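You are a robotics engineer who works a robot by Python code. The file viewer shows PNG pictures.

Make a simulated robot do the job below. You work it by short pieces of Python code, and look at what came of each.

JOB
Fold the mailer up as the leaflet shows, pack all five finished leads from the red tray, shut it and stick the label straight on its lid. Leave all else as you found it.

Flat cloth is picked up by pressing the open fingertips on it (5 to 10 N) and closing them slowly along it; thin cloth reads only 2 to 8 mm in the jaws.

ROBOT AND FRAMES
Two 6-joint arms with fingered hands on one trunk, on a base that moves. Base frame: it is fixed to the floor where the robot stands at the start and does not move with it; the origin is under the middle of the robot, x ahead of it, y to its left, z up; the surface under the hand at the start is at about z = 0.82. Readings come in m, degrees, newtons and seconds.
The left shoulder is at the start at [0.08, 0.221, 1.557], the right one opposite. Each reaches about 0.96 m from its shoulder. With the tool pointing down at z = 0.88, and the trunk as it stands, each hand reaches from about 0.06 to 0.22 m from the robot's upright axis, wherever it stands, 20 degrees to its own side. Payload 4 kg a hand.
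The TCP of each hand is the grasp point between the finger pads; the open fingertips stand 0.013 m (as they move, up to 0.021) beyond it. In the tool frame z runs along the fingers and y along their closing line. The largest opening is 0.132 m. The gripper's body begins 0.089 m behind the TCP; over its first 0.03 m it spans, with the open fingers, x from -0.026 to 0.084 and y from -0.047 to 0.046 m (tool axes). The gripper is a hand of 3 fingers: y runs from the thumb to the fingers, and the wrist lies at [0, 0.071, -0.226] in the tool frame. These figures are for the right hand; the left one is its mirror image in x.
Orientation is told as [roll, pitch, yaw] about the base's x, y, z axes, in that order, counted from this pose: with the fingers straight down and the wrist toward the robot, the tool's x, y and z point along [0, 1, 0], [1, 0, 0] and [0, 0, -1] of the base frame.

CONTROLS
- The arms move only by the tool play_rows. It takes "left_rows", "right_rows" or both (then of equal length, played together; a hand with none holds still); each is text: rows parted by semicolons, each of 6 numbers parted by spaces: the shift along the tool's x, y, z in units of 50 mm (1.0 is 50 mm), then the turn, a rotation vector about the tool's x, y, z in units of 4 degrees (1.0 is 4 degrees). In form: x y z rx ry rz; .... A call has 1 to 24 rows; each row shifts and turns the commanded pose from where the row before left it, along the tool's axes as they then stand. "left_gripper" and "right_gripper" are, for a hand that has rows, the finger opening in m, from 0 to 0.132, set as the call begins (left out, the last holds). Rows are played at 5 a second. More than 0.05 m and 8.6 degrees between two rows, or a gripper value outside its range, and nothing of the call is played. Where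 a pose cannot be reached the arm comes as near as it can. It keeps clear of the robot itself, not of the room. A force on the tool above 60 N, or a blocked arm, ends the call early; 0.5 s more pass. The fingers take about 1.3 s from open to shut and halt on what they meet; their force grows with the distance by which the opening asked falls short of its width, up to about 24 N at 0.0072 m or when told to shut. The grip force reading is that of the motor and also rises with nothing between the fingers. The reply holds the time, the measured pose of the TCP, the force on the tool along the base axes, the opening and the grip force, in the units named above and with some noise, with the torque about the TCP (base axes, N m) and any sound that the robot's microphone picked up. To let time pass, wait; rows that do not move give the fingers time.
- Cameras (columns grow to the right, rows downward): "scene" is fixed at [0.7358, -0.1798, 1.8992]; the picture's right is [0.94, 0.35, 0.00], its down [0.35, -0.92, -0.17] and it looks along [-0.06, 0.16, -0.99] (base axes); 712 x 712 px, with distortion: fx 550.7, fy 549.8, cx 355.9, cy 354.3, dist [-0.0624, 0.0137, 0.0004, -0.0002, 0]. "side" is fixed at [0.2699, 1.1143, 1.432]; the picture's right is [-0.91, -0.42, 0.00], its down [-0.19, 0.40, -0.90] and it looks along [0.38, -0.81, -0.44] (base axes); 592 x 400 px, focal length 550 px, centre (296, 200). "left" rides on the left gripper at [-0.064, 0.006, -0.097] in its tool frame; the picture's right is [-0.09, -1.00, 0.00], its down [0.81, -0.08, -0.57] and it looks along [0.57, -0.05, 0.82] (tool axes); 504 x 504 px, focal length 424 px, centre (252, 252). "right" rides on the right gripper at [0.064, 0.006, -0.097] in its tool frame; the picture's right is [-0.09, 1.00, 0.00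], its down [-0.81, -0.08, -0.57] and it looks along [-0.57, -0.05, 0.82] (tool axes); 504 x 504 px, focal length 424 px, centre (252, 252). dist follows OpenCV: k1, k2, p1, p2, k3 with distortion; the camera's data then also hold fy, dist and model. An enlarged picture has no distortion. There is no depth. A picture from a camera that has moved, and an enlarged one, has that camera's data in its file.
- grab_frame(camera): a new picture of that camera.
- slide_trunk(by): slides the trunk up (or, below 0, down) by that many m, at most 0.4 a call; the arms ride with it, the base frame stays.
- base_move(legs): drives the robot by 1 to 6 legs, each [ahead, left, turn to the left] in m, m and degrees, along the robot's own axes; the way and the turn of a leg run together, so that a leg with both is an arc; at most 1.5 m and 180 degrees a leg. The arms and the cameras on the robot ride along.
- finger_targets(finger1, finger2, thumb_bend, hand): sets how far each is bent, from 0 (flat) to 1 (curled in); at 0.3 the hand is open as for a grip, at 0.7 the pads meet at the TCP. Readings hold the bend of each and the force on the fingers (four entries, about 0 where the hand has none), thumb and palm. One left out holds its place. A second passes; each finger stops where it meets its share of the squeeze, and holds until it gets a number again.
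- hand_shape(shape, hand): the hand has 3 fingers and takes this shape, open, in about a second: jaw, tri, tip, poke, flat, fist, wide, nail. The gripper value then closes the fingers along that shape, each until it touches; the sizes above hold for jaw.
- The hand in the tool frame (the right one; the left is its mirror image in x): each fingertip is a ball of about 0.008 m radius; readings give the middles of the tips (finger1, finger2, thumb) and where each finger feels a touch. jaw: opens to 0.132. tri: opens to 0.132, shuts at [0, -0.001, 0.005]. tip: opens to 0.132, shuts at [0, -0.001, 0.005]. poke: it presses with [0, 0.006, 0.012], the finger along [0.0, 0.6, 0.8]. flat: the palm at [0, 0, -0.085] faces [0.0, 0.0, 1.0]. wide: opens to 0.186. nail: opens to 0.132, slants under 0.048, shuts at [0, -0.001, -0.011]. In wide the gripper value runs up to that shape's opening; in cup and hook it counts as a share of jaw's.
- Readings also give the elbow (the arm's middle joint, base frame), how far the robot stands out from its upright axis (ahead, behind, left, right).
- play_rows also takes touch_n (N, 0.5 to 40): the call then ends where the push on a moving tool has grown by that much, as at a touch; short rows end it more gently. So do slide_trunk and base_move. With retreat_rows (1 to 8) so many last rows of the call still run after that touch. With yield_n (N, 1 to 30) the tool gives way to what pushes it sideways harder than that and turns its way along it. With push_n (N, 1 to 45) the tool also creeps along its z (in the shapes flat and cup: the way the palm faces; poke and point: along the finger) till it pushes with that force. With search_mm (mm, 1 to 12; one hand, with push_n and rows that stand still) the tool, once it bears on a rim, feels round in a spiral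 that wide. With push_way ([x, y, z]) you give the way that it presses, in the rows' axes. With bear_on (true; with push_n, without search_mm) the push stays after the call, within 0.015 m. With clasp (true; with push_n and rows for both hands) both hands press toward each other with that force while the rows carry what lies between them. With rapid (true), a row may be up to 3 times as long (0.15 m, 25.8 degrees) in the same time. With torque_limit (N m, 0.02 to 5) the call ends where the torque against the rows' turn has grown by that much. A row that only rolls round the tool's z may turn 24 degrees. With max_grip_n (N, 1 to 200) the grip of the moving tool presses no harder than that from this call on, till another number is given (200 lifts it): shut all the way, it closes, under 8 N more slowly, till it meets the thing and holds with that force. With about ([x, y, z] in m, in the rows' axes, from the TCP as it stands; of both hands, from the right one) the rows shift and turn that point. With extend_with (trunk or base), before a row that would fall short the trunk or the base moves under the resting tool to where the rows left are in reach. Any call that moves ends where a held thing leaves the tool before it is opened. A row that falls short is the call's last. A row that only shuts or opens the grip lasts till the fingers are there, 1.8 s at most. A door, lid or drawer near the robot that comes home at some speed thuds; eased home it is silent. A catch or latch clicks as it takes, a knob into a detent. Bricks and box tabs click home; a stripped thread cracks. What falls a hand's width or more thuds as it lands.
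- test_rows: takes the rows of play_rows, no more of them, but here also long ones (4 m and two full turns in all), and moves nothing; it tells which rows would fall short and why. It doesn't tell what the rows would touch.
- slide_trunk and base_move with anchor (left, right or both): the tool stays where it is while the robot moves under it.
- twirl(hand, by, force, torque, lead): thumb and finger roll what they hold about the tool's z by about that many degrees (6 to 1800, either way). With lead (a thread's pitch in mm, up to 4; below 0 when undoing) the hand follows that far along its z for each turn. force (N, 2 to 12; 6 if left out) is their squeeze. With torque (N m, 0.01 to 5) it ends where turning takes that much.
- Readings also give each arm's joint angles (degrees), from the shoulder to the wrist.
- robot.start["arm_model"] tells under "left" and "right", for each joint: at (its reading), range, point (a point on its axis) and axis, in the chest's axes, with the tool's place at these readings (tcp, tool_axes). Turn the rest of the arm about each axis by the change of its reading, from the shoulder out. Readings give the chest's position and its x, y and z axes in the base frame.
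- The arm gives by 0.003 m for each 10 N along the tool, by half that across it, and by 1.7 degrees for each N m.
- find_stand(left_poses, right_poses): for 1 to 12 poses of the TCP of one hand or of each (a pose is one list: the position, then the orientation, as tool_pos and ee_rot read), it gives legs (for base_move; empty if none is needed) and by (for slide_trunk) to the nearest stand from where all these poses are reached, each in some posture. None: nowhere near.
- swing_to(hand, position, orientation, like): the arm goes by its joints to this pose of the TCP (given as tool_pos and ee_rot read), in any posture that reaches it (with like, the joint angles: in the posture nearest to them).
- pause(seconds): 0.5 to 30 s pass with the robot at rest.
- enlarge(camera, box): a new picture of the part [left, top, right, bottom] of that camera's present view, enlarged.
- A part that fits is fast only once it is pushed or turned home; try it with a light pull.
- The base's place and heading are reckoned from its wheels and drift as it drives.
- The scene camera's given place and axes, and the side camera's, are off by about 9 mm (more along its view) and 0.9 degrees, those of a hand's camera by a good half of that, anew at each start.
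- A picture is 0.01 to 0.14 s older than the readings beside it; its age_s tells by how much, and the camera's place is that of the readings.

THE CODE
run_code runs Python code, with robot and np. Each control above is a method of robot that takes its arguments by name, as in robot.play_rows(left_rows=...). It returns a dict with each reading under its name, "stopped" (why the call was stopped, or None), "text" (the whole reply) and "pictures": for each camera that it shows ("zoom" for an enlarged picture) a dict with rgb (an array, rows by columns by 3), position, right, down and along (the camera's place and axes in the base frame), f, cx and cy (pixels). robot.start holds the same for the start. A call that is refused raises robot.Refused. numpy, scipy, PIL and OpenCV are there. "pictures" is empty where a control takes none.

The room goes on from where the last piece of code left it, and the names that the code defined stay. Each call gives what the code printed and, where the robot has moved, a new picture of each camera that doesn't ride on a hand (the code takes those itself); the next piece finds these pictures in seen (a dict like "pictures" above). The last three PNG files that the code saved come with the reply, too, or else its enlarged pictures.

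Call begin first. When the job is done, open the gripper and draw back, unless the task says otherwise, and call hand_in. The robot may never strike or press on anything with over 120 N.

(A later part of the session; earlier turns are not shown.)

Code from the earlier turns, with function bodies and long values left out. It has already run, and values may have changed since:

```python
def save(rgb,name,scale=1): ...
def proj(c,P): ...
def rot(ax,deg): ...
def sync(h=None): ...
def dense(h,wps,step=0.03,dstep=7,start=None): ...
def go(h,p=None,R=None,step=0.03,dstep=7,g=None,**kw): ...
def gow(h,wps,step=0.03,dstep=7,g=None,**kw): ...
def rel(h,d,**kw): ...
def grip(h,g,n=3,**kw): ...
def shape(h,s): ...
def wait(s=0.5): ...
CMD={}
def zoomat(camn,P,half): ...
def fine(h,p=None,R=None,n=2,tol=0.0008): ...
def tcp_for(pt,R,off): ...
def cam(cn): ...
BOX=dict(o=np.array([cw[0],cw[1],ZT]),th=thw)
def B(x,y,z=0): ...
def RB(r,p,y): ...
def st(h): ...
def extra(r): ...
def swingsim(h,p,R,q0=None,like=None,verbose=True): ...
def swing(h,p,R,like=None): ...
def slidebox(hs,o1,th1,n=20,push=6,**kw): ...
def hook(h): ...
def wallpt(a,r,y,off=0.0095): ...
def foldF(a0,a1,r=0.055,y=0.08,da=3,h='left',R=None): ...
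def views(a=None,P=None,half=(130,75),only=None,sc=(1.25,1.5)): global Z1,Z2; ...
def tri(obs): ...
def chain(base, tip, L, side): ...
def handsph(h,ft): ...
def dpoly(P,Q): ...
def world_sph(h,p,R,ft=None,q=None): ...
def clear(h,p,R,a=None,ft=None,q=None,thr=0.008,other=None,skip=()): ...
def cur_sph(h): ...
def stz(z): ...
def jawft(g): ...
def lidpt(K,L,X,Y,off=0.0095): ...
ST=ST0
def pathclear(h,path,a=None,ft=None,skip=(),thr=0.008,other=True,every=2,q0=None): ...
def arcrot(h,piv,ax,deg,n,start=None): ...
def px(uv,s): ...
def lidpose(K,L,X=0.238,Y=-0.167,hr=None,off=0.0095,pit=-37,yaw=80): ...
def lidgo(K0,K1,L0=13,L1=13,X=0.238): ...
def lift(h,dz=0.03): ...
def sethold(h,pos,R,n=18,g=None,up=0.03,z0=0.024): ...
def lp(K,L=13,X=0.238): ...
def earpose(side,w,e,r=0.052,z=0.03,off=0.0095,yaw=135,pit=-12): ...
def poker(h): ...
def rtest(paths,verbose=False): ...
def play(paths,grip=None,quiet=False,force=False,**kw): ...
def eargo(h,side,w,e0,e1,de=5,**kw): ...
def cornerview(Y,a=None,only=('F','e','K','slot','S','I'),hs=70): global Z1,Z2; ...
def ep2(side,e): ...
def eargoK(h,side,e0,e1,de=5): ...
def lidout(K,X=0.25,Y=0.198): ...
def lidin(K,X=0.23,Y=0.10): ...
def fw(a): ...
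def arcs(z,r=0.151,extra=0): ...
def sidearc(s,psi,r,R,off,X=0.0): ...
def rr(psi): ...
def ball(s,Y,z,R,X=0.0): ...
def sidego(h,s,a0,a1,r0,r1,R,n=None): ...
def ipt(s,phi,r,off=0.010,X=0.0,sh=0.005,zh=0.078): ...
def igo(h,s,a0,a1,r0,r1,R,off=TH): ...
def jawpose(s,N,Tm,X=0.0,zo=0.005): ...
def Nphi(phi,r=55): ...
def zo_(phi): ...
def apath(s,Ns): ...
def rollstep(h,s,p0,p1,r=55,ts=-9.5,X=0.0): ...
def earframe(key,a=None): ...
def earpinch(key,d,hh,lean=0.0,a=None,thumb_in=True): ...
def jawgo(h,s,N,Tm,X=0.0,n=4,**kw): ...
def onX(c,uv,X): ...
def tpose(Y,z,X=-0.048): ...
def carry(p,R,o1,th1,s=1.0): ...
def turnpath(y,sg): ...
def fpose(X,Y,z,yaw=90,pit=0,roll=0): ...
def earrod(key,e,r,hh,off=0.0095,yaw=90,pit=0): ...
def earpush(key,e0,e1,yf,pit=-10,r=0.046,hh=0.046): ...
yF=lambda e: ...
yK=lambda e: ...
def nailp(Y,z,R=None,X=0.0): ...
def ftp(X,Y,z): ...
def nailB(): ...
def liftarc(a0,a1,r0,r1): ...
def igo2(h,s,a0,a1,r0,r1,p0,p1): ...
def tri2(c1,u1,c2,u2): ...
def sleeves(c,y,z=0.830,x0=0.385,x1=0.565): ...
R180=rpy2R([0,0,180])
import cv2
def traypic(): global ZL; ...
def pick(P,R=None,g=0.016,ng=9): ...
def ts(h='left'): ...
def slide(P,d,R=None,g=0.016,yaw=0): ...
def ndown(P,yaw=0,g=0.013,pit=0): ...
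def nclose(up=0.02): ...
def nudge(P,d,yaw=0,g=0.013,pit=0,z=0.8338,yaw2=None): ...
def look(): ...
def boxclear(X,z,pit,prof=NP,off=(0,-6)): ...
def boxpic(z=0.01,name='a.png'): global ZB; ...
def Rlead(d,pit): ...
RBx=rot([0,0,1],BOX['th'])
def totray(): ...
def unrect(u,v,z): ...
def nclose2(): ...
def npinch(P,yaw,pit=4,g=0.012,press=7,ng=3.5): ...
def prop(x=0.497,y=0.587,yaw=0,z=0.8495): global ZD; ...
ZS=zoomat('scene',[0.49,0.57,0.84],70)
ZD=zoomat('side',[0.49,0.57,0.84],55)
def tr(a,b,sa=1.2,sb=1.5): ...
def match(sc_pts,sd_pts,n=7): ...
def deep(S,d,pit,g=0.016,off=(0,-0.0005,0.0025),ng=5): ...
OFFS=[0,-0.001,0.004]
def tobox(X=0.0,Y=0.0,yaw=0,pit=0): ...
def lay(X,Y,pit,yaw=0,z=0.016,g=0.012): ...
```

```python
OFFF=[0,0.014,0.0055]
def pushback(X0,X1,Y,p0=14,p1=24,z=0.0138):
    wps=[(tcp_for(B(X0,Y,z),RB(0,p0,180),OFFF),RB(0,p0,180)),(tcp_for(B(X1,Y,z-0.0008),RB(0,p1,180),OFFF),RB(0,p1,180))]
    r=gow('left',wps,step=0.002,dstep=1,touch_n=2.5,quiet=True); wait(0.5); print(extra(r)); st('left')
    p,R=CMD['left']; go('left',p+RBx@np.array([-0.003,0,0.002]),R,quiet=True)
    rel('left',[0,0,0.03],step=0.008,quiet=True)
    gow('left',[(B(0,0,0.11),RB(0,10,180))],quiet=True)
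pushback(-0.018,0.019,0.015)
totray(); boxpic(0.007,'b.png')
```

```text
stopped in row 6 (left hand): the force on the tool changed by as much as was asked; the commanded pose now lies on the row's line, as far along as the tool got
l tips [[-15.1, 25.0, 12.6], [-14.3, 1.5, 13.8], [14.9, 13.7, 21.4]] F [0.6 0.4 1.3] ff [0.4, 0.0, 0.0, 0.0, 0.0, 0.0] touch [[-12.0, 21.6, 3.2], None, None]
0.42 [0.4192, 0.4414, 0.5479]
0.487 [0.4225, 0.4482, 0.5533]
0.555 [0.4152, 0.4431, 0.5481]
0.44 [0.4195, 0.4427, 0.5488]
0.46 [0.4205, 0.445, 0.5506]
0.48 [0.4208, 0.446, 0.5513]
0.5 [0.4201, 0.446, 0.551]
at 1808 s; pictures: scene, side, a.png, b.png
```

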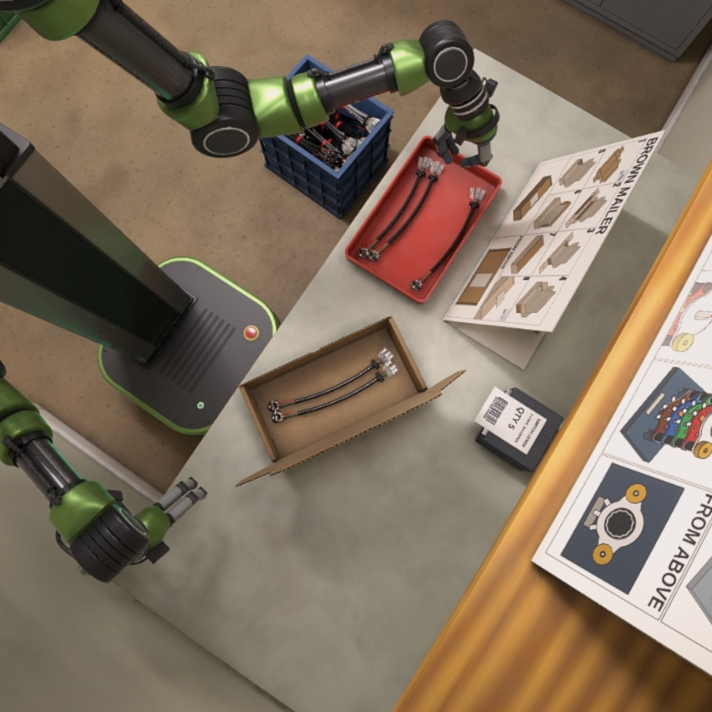

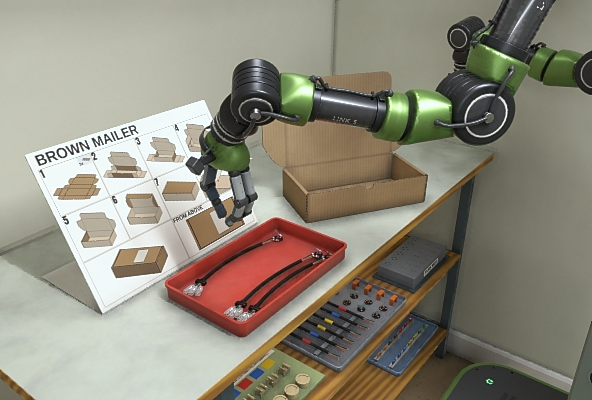

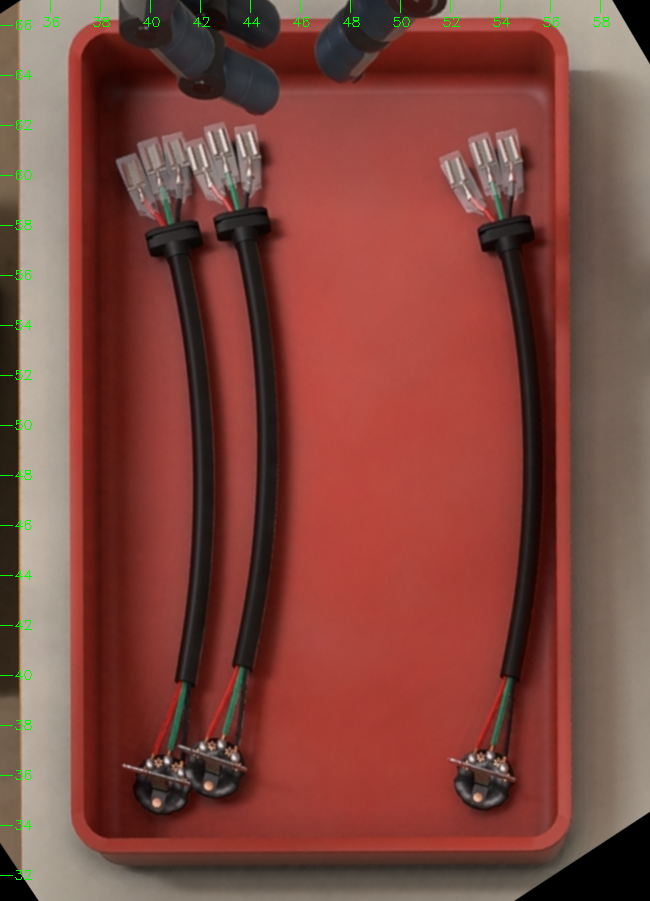

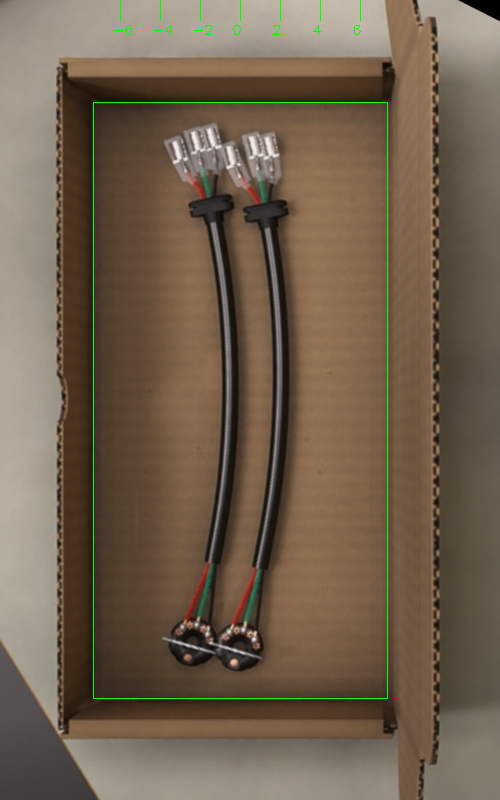

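```python
def frombox_path(): return [(np.array([0.485,0.34,0.96]),rot([0,0,1],-15)@R180),(B(0,0.05,0.13),RB(0,10,180))]
gow('left',frombox_path()+[(tcp_for(B(-0.019,0.012,0.04),RB(0,13,180),OFFF),RB(0,13,180))],quiet=True); fine('left')
def pushback(X0,X1,Y,p0=14,p1=24,z=0.0155):
    wps=[(tcp_for(B(X0,Y,z),RB(0,p0,180),OFFF),RB(0,p0,180))]
    r=gow('left',wps,step=0.004,dstep=1,touch_n=3.5,quiet=True); wait(0.5); print(extra(r)); st('left')
    wps=[(tcp_for(B(X1,Y,z-0.0008),RB(0,p1,180),OFFF),RB(0,p1,180))]
    r=gow('left',wps,step=0.002,dstep=1,touch_n=3.5,quiet=True); wait(0.5); print(extra(r)); st('left')
    p,R=CMD['left']; go('left',p+RBx@np.array([-0.003,0,0.002]),R,quiet=True)
    rel('left',[0,0,0.03],step=0.008,quiet=True)
    gow('left',[(B(0,0,0.11),RB(0,10,180))],quiet=True)
pushback(-0.019,0.020,0.012,13,25)
totray(); boxpic(0.007,'b.png')
```

```text
l tips [[-22.8, 24.3, 14.9], [-21.8, 0.1, 15.6], [6.1, 11.6, 23.7]] F [-0.5 -0.1  1.5] ff [0.1, 0.0, 0.0, 0.0, 0.0, 0.1] touch None

l tips [[17.8, 24.0, 14.6], [17.9, 0.5, 16.2], [43.6, 11.9, 29.8]] F [ 0.1 -0.6  0.2] ff [0.2, 0.3, 0.0, 0.1, 0.1, 0.0] touch None
0.42 [0.4192, 0.4402, 0.5479]
0.487 [0.4227, 0.4482, 0.5533]
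0.555 [0.4152, 0.4431, 0.5482]
0.44 [0.4195, 0.4427, 0.5488]
0.46 [0.4205, 0.445, 0.5506]
0.48 [0.4208, 0.446, 0.5513]
0.5 [0.4202, 0.446, 0.551]
at 1831 s; pictures: scene, side, a.png, b.png
```

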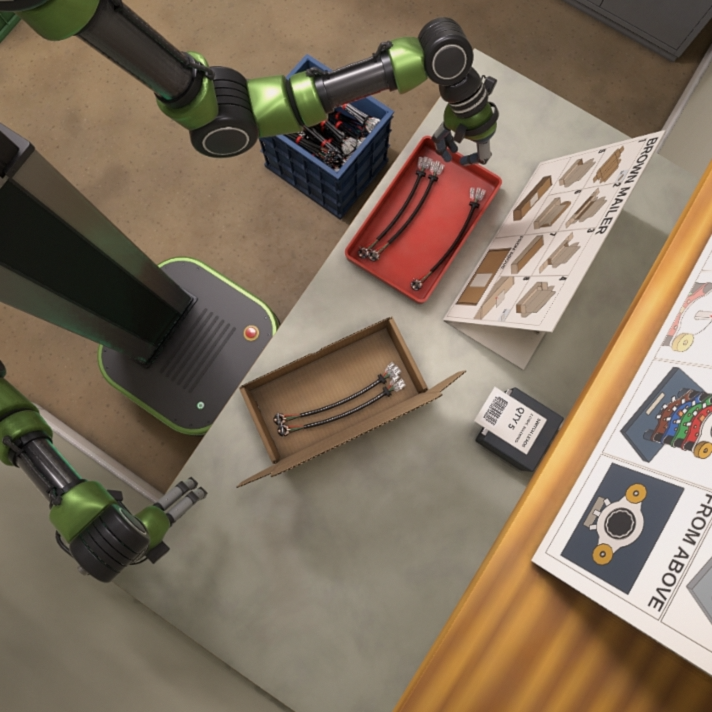

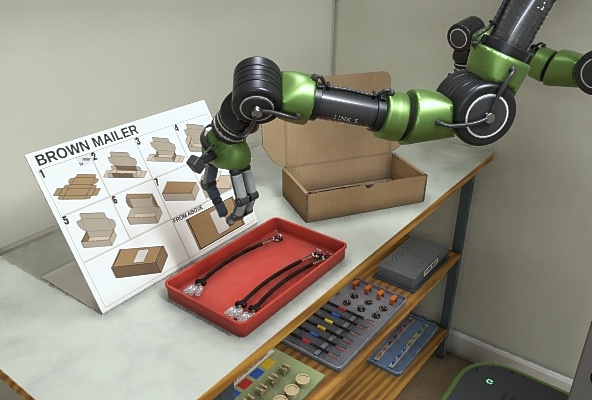

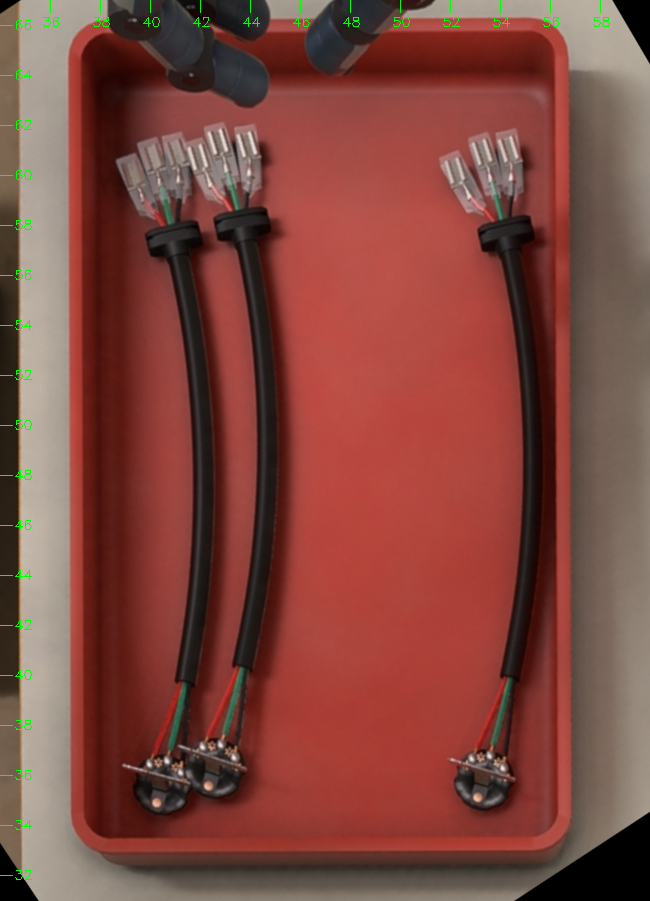

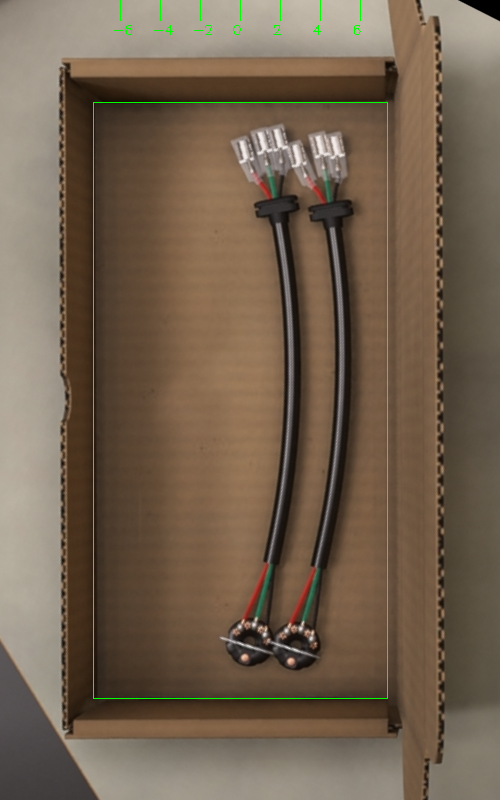

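```python
BOX['o']=np.array(BOX['o'])+RBx@np.array([0.002,0,0])
nudge([0.4478,0.497],[0.045,0],yaw=0,g=0.012,z=0.8358,pit=-2)
look()
```

```text
tipsT [[-11.5, 14.4, 6.4], [12.0, 13.7, 4.8], [0.6, -15.3, 3.4]] z [836.6, 838.2, 838.5] gap 0.013 ff [0.1, 0.0, 0.0, 0.0, 0.0, 0.0] F [0.27, -0.76, -0.3] touch None
stopped in row 10 (left hand): the force on the tool changed by as much as was asked; the commanded pose now lies on the row's line, as far along as the tool go
 tipsT [[-12.8, 14.7, 5.6], [11.8, 14.3, 5.7], [0.6, -15.3, 3.4]] z [838.6, 838.5, 839.6] gap 0.012 ff [0.6, 1.0, 0.1, 0.1, 0.1, 0.1] F [-0.08, -0.12, 1.3] touch [[-0.012, 0.0101, 0.012], [0.0117, 0.0102, 0.0123], None]
0.42 [0.4197, 0.447, 0.5482]
0.487 [0.4231, 0.4543, 0.5539]
0.555 [0.4159, 0.4498, 0.5487]
0.44 [0.4198, 0.4486, 0.5492]
0.46 [0.4211, 0.4507, 0.551]
0.48 [0.4214, 0.4522, 0.5516]
0.5 [0.4207, 0.4523, 0.5525]
at 1846 s; pictures: scene, side, b.png, a.png
```

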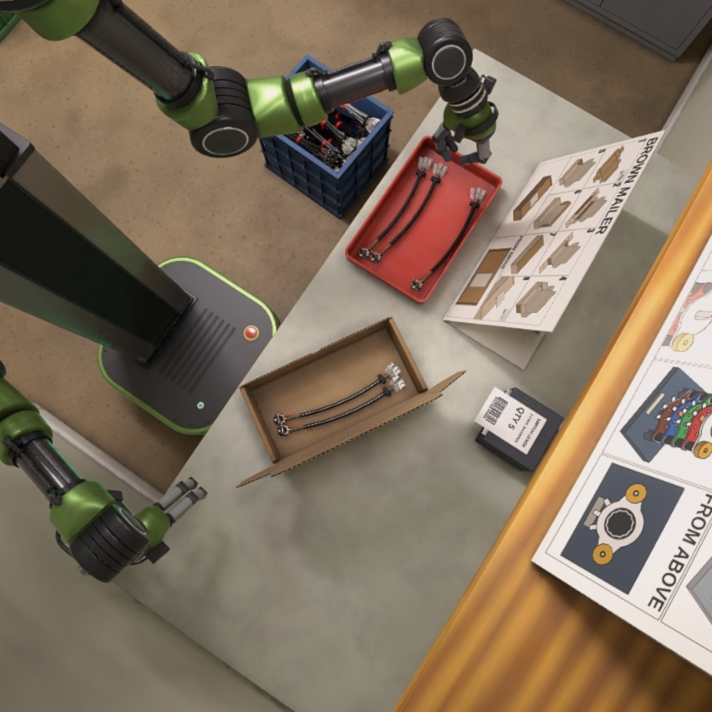

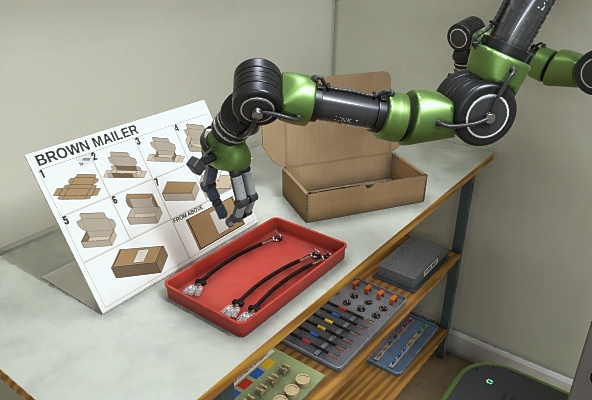

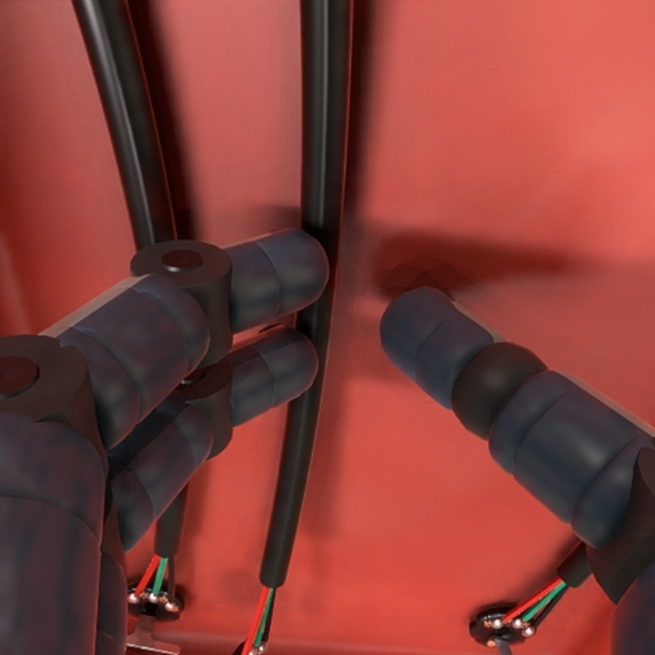

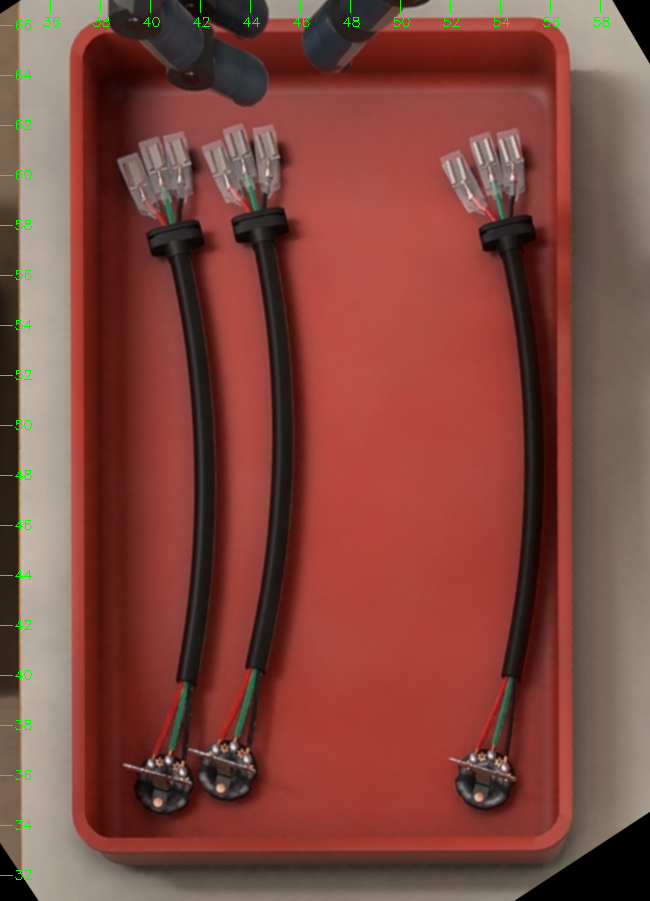

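```python
nudge([0.4535,0.497],[0.038,0],yaw=0,g=0.012,z=0.8350,pit=8)
look()
```

```text
tipsT [[-12.8, 14.7, 5.6], [11.8, 14.3, 5.7], [0.6, -15.3, 3.4]] z [834.8, 834.7, 841.2] gap 0.0116 ff [0.0, 0.1, 0.0, 0.1, 0.1, 0.0] F [0.27, 0.16, -0.5] touch None

 tipsT [[-12.8, 14.7, 5.6], [11.8, 14.3, 5.7], [0.6, -15.3, 3.4]] z [834.1, 834.0, 840.5] gap 0.0117 ff [0.2, 0.0, 0.0, 0.0, 0.1, 0.1] F [-0.34, 0.13, 0.4] touch None
0.42 [0.4197, 0.4819, 0.5485]
0.487 [0.4234, 0.4887, 0.5539]
0.555 [0.4159, 0.4836, 0.5488]
0.44 [0.4199, 0.4832, 0.5492]
0.46 [0.4211, 0.4853, 0.551]
0.48 [0.4214, 0.4864, 0.5519]
0.5 [0.4208, 0.4867, 0.5516]
at 1862 s; pictures: scene, side, b.png, a.png
```

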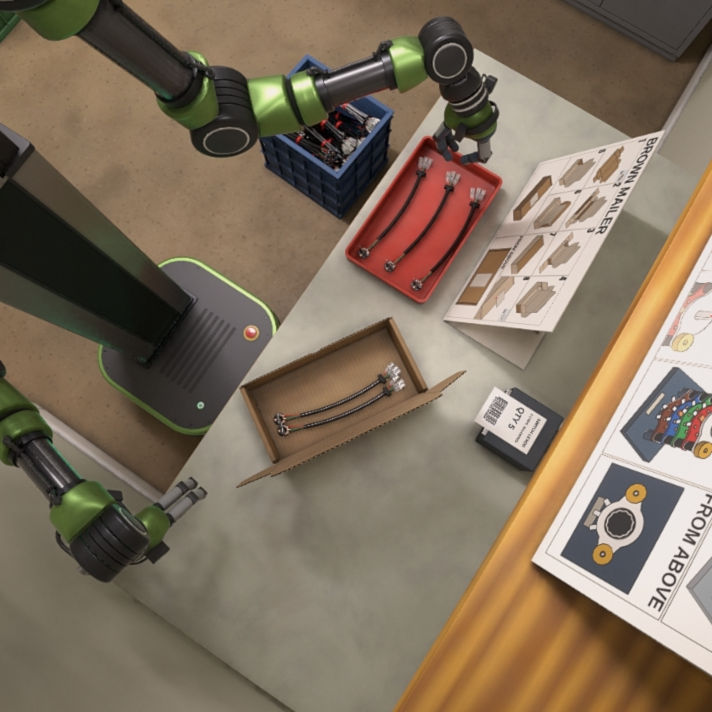

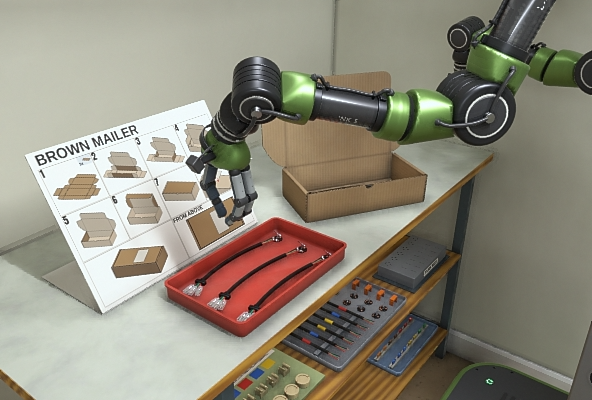

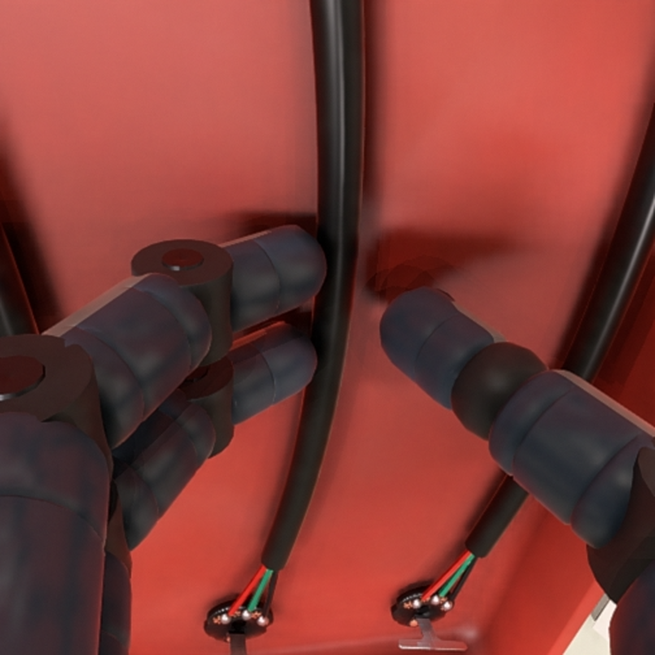

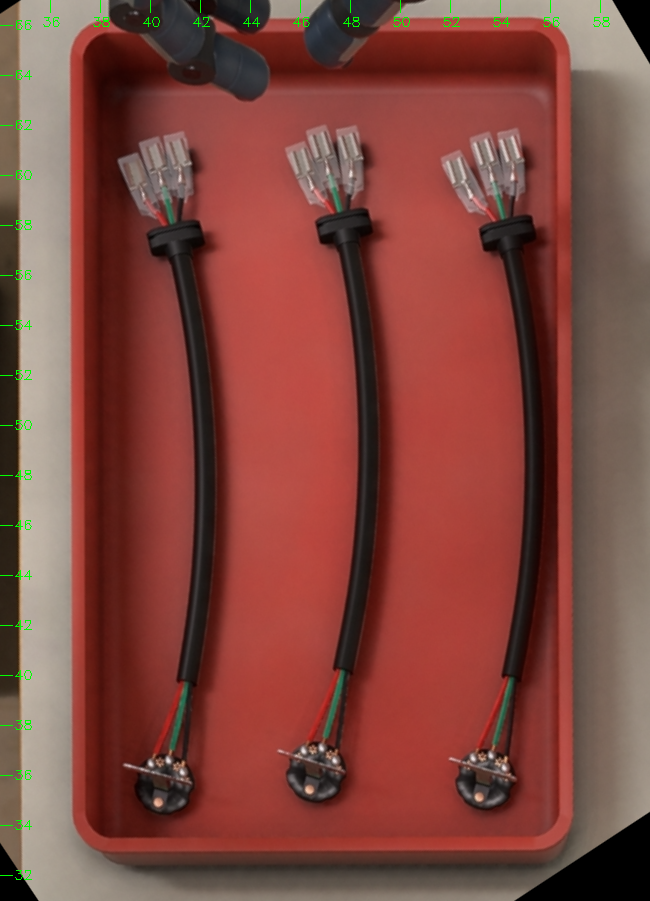

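```python
OFFP=[0,-0.001,-0.006]
def prop(x,y,yaw=0,z=0.8475):
    p,R=CMD['left']; s=p+R@np.array(OFFP)
    dd=rot([0,0,1],yaw)@np.array([0,np.cos(np.radians(8)),np.sin(np.radians(8))]); R1=Rlead(dd,4)
    path=[(tcp_for([s[0],s[1],0.832],R,OFFP),R)]+dense('left',[(tcp_for([x,s[1]+0.004,0.853],R1,OFFP),R1),(tcp_for([x,y,0.856],R1,OFFP),R1),(tcp_for([x,y,z],R1,OFFP),R1)],step=0.015,dstep=4,start=(tcp_for([s[0],s[1],0.832],R,OFFP),R))
    r=play({'left':path},quiet=True); print(len(path),extra(r)); ts()
    cl=cam('left'); save(cl['rgb'],'b.png',1.3)
    if not r['stopped']:
        r=grip('left',0.013,4); print(extra(r)); wait(0.5)
    sync('left'); rel('left',[0,0,0.02],step=0.005,quiet=True); rel('left',[0,0,0.075],step=0.02,quiet=True); wait(0.5)
def proppics():
    global ZS,ZD
    shape('left','jaw'); grip('left',0.02,7); sync('left')
    gow('left',[(np.array([0.46,0.31,1.02]),rot([0,0,1],-15)@R180)],quiet=True); wait(0.5)
    ZS=zoomat('scene',[0.49,0.57,0.84],70); save(ZS['rgb'],'a.png',1.2)
    ZD=zoomat('side',[0.49,0.57,0.84],55); save(ZD['rgb'],'c.png',1.5)
shape('left','nail'); grip('left',0.012,7); sync('left')
npinch([0.4868,0.495],0,ng=4.5)
prop(0.487,0.580); proppics()
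```

```text
tipsT [[-11.6, 14.2, -10.8], [12.1, 13.9, -10.5], [0.1, -15.0, -12.1]] z [832.0, 831.6, 835.3] gap 0.0118 ff [3.7, 3.4, 0.0, 0.0, 0.9, 0.1] F [-1.18, -0.67, 7.6] touch [[-0.0126, 0.0153, -0.0033], [0.0115, 0.0139, -0.0031], [0.0008, -0.0142, -0.0012]]
[0.4892 0.4948 0.8222]
 tipsT [[-12.8, 10.4, -12.0], [12.7, 9.8, -12.5], [0.0, -11.2, -12.9]] z [831.6, 832.1, 834.1] gap 0.0056 ff [3.7, 3.2, 0.0, 0.0, 5.9, 0.1] F [0.07, 0.63, 6.9] touch [[-0.0117, 0.0072, -0.0063], [0.0117, 0.0072, -0.0069], [0.0001, -0.0061, -0.0072]]
[0.4884 0.4958 0.8204] 
10 
 tipsT [[-12.8, 10.4, -12.0], [12.0, 9.7, -11.3], [-0.0, -11.2, -12.9]] z [854.2, 850.1, 854.7] gap 0.0053 ff [2.3, 1.5, 0.0, 0.0, 2.8, 0.0] F [0.67, -1.18, 1.4] touch [[-0.0109, 0.0035, -0.009], [0.0123, 0.0039, -0.0079], [-0.0005, -0.0043, -0.0087]]
at 1894 s; pictures: scene, side, b.png, a.png, c.png
```

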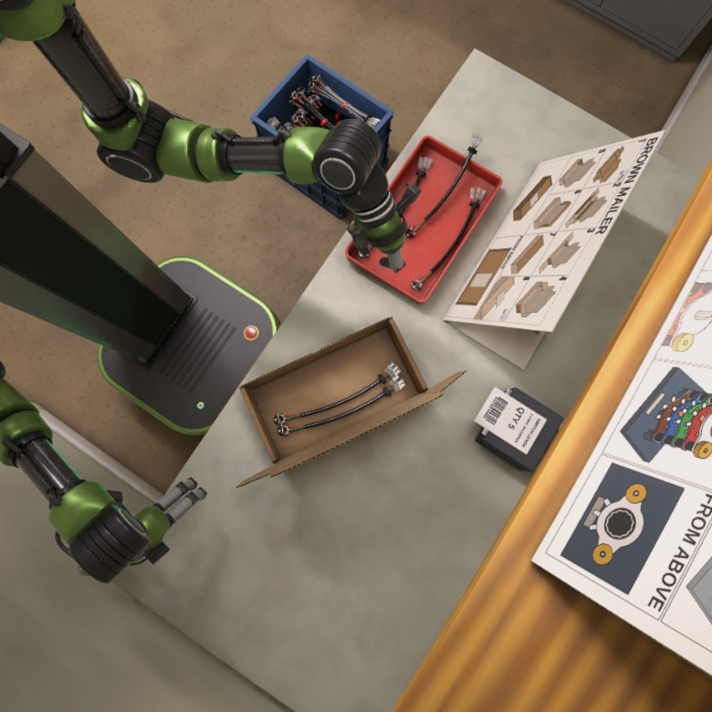

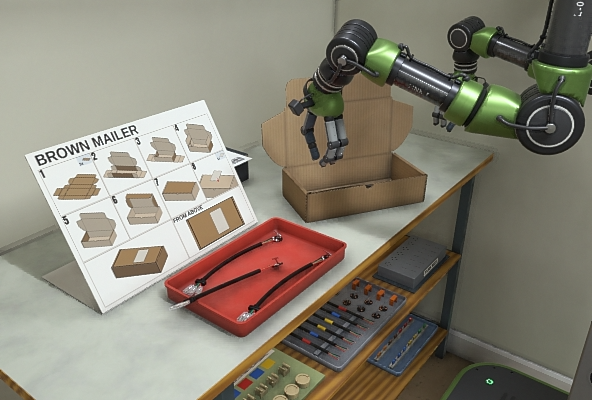

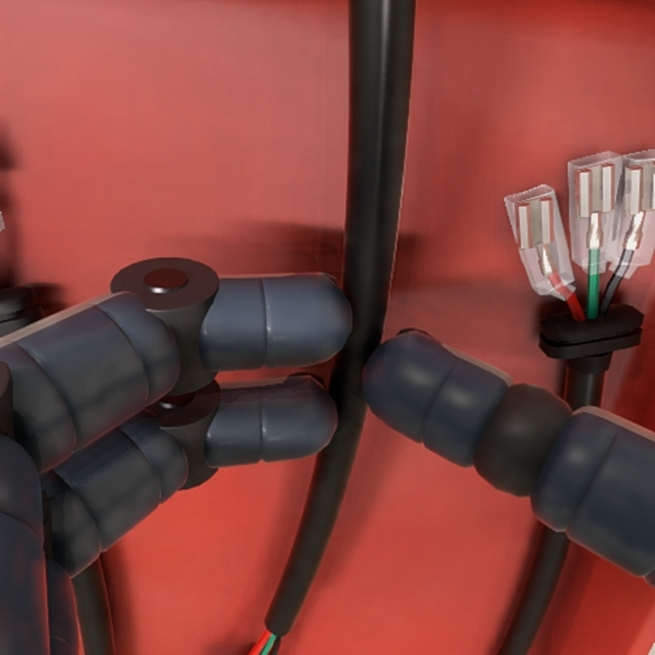

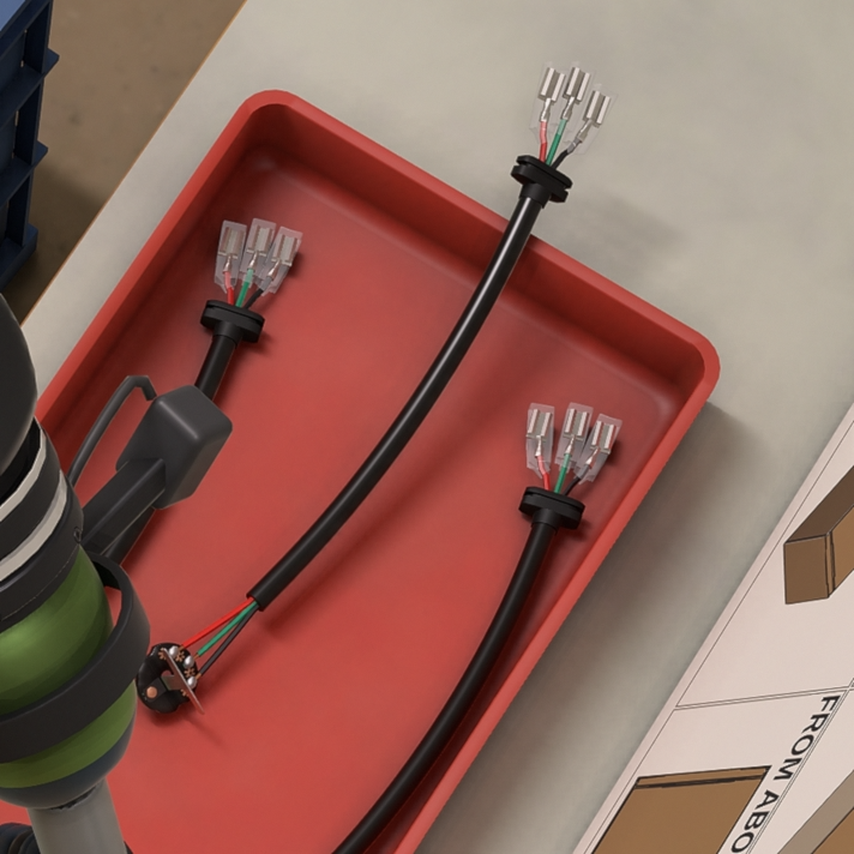

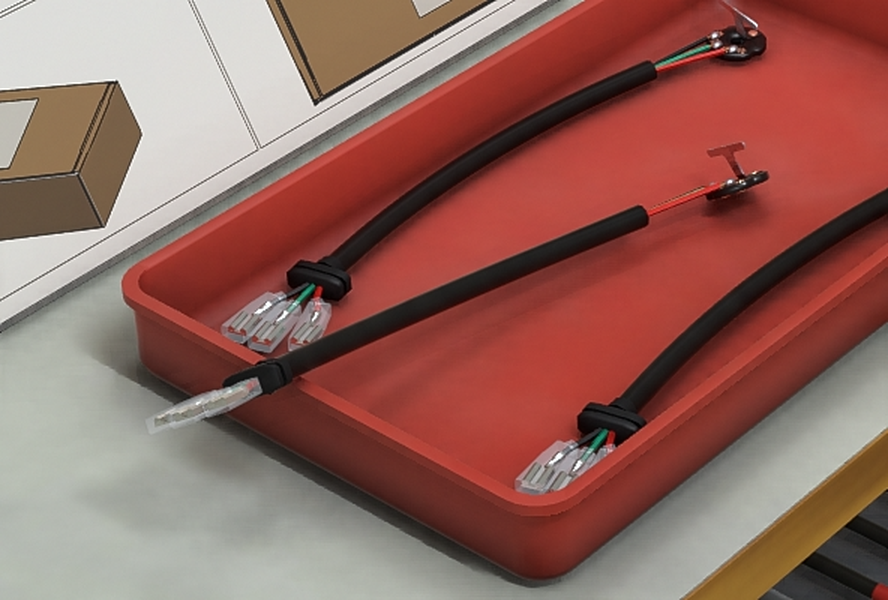

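```python
def grasppt(sc,sd,hd,cn):
    M=match(sc,sd,n=9); H=tr(*hd)[0]; C=tr(*cn)[0]; print(M.round(4).tolist(),H,C)
    t=np.linspace(0,1,9); co=[np.polyfit(t,M[:,k],2) for k in range(3)]; tg=0.56
    S=np.array([np.polyval(c,tg) for c in co]); d=np.array([np.polyval(np.polyder(c),tg) for c in co])
    u=(C-H)/np.linalg.norm(C-H); Yoff=((S-H)@u+0.012)-(np.linalg.norm(C-H)+0.012)/2
    print('S',S,'d',d/np.linalg.norm(d),'chord',u,'len',np.linalg.norm(C-H)+0.012,'Yoff',Yoff); return S,d,Yoff
S,d,Yoff=grasppt([(254,603),(418,412),(531,200)],[(645,215),(470,283),(288,368)],((165,678),(737,186)),((580,66),(178,415)))
deep(S,d,-12)
```

```text
[[0.4743, 0.4858, 0.8357], [0.479, 0.5083, 0.8377], [0.4823, 0.5302, 0.8401], [0.4848, 0.5522, 0.8426], [0.4859, 0.5735, 0.8457], [0.486, 0.5944, 0.8491], [0.485, 0.615, 0.853], [0.4827, 0.6348, 0.8577], [0.4794, 0.6541, 0.8629]] [0.4627 0.4463 0.8329] [0.4702 0.6985 0.878 ]
S [0.4861 0.5836 0.8473] d [0.0044 0.9857 0.1686] chord [0.0294 0.984  0.1758] len 0.26827024914618486 Yoff 0.01614402969417497

 tipsT [[-11.7, 15.9, 5.4], [11.9, 15.5, 4.9], [0.5, -16.7, 4.2]] z [847.9, 844.3, 840.4] gap 0.0155 ff [0.0, 0.0, 0.0, 0.0, 0.1, 0.1] F [0.23, 0.36, -0.2] touch None
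 tipsT [[-12.2, 9.6, 4.8], [12.6, 11.2, 4.3], [0.2, -9.6, 3.8]] z [847.3, 843.9, 842.2] gap 0.0051 ff [2.5, 2.0, 0.1, 0.1, 4.8, 0.0] F [0.74, 0.37, 0.1] touch [[-0.0106, 0.004, 0.003], [0.0124, 0.0053, 0.0029], [0.0, -0.0043, 0.0018]]
at 1904 s; pictures: scene, side, a.png, b.png
```

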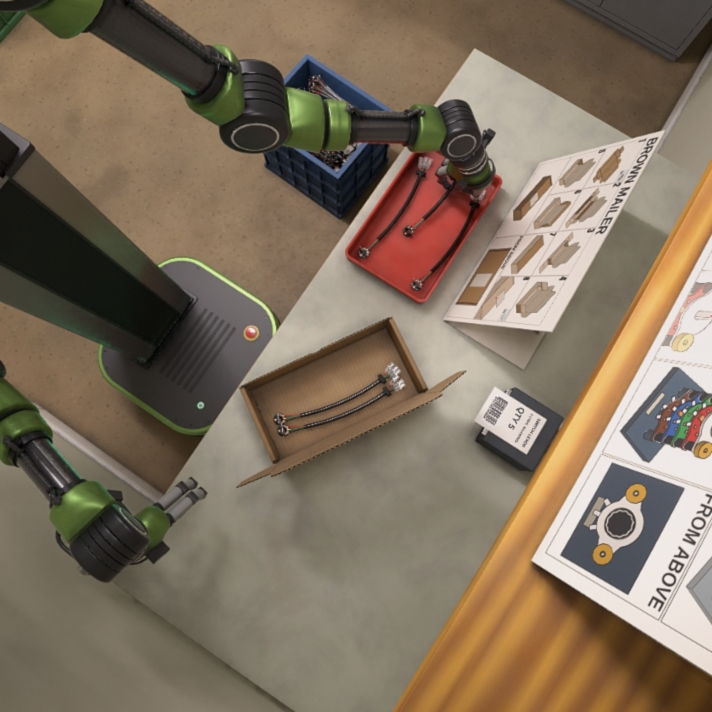

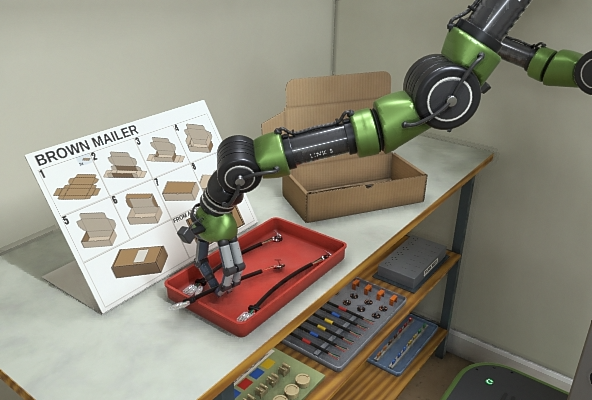

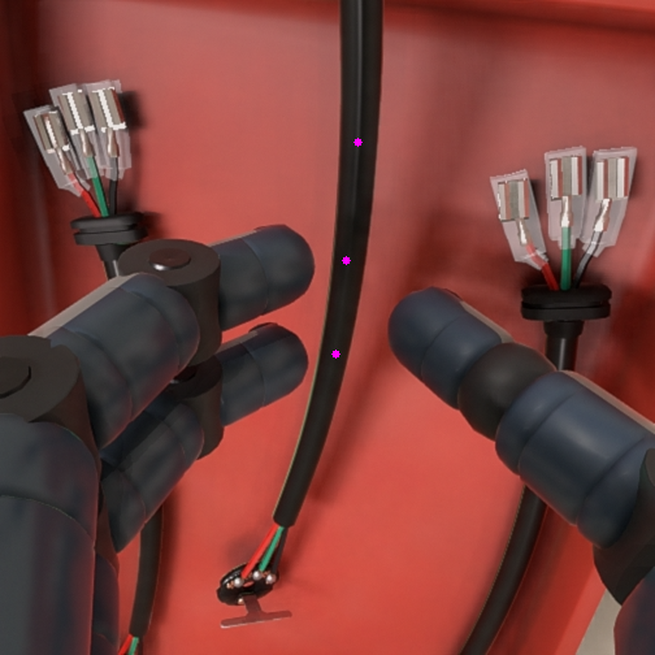

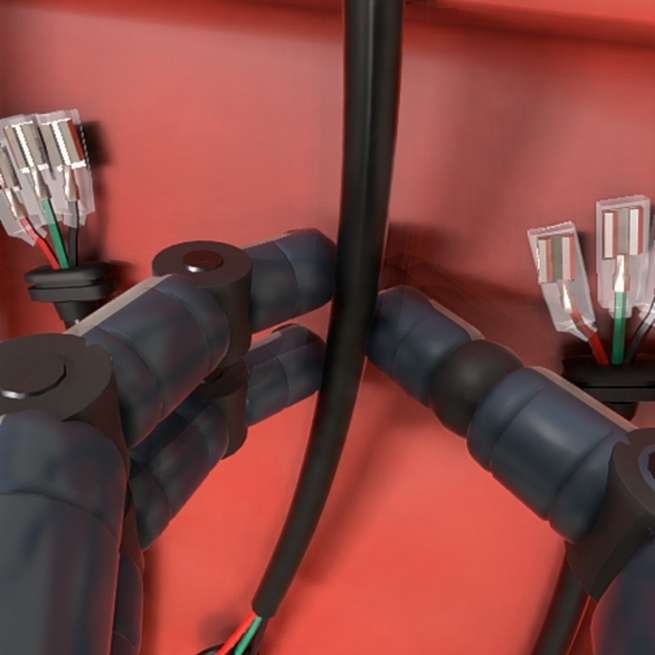

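```python
OFFS=[0,0,0.002]
if tobox(-0.003,0.016,1.5,14):
    boxpic(0.115); cl=cam('left'); save(cl['rgb'],'b.png',1.3)
```

```text
tipsT [[-12.2, 9.6, 4.8], [11.9, 9.8, 5.0], [0.2, -10.7, 4.5]] z [877.6, 873.4, 871.6] gap 0.0048 ff [2.3, 2.1, 0.1, 0.1, 4.1, 0.0] F [0.75, -0.14, 0.6] touch [[-0.0109, 0.0043, 0.0036], [0.0123, 0.0042, 0.0031], [0.0001, -0.0036, 0.0025]]

 tipsT [[-12.2, 9.6, 4.8], [11.9, 9.8, 5.0], [0.2, -10.7, 4.5]] z [928.4, 928.2, 933.6] gap 0.0046 ff [2.2, 2.1, 0.0, 0.1, 4.1, 0.1] F [1.49, 0.23, -0.7] touch [[-0.0113, 0.0036, 0.0018], [0.0119, 0.0036, 0.004], [-0.0001, -0.0042, 0.0027]]
[-9.8, -7.1, 0.0, 100.4, 24.2, -43.8, 149.6]
at 1915 s; pictures: scene, side, a.png, b.png
```

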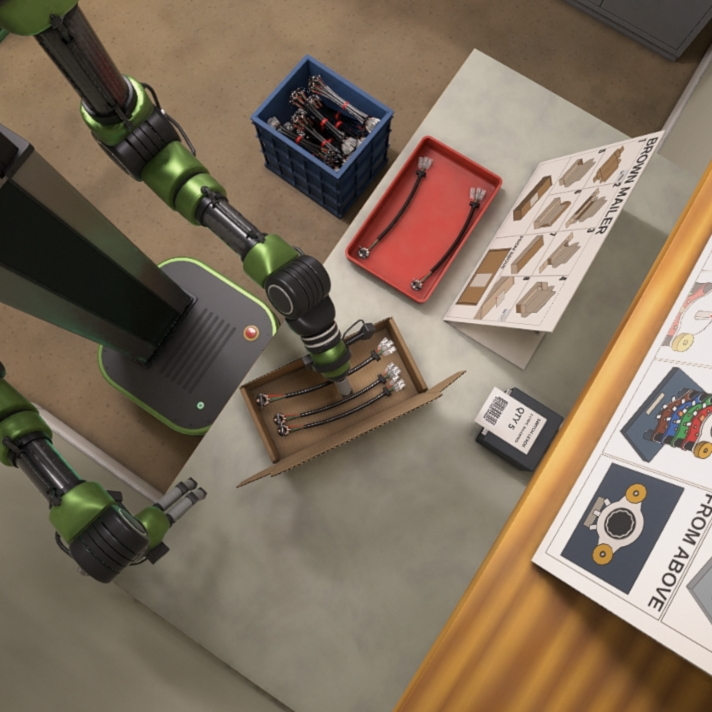

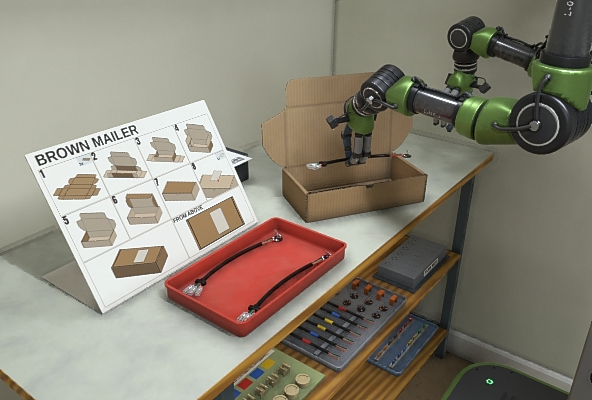

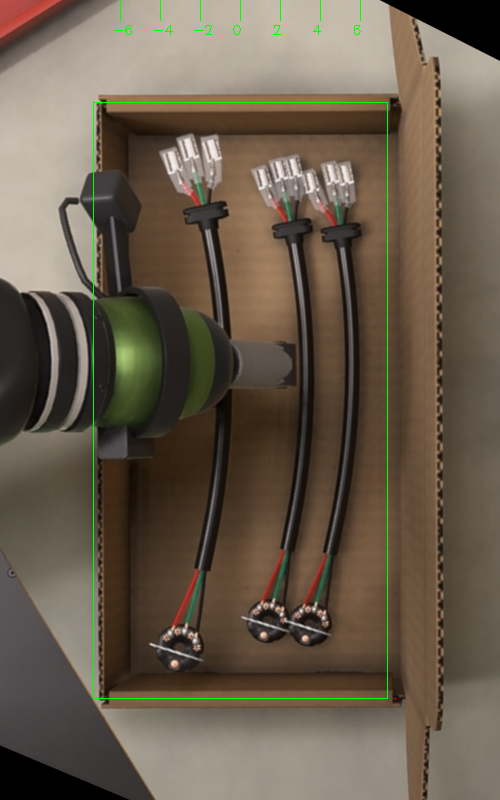

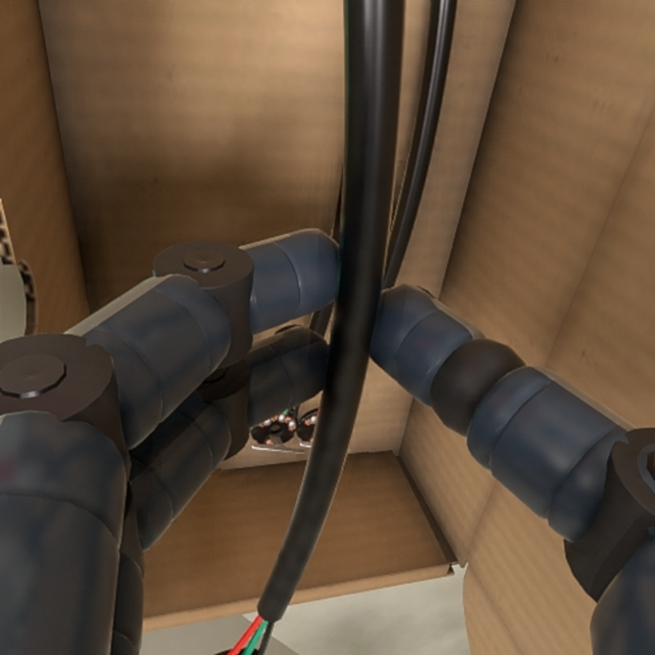

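```python
lay(-0.002,0.017,14,yaw=2,z=0.0205)
pushback(-0.017,0.005,0.013,14,18,z=0.0148)
totray(); boxpic(0.007,'b.png')
```

```text
tipsT [[-12.2, 9.6, 4.8], [11.9, 9.8, 5.0], [0.2, -10.7, 4.5]] z [834.9, 834.7, 840.1] gap 0.0042 ff [2.1, 2.2, 0.1, 0.1, 4.2, 0.0] F [-0.59, -0.13, 0.6] touch [[-0.0112, 0.0034, 0.003], [0.012, 0.0039, 0.0019], [0.0001, -0.004, 0.0022]]

l tips [[-16.7, 30.2, 12.8], [-15.9, 6.2, 13.8], [12.1, 18.8, 21.2]] F [ 0.8 -0.2  0.4] ff [0.1, 0.0, 0.1, 0.0, 0.1, 0.0] touch None

l tips [[-15.1, 24.3, 15.4], [-15.3, 0.3, 16.4], [13.2, 11.6, 23.7]] F [-0.5  0.1  0.1] ff [0.0, 0.0, 0.0, 0.1, 0.0, 0.0] touch None

l tips [[5.5, 23.5, 13.8], [5.2, -0.7, 13.8], [33.2, 10.6, 22.9]] F [-0.9 -0.5  2. ] ff [1.8, 0.2, 0.0, 0.0, 0.0, 0.1] touch [[11.9, 23.1, 9.4], None, None]
0.42 [0.4195, 0.5482]
0.487 [0.4231, 0.5551]
0.555 [0.4158, 0.5487]
0.44 [0.4199, 0.5492]
0.46 [0.4211, 0.551]
0.48 [0.4214, 0.5516]
0.5 [0.4207, 0.5525]
at 1937 s; pictures: scene, side, a.png, b.png
```

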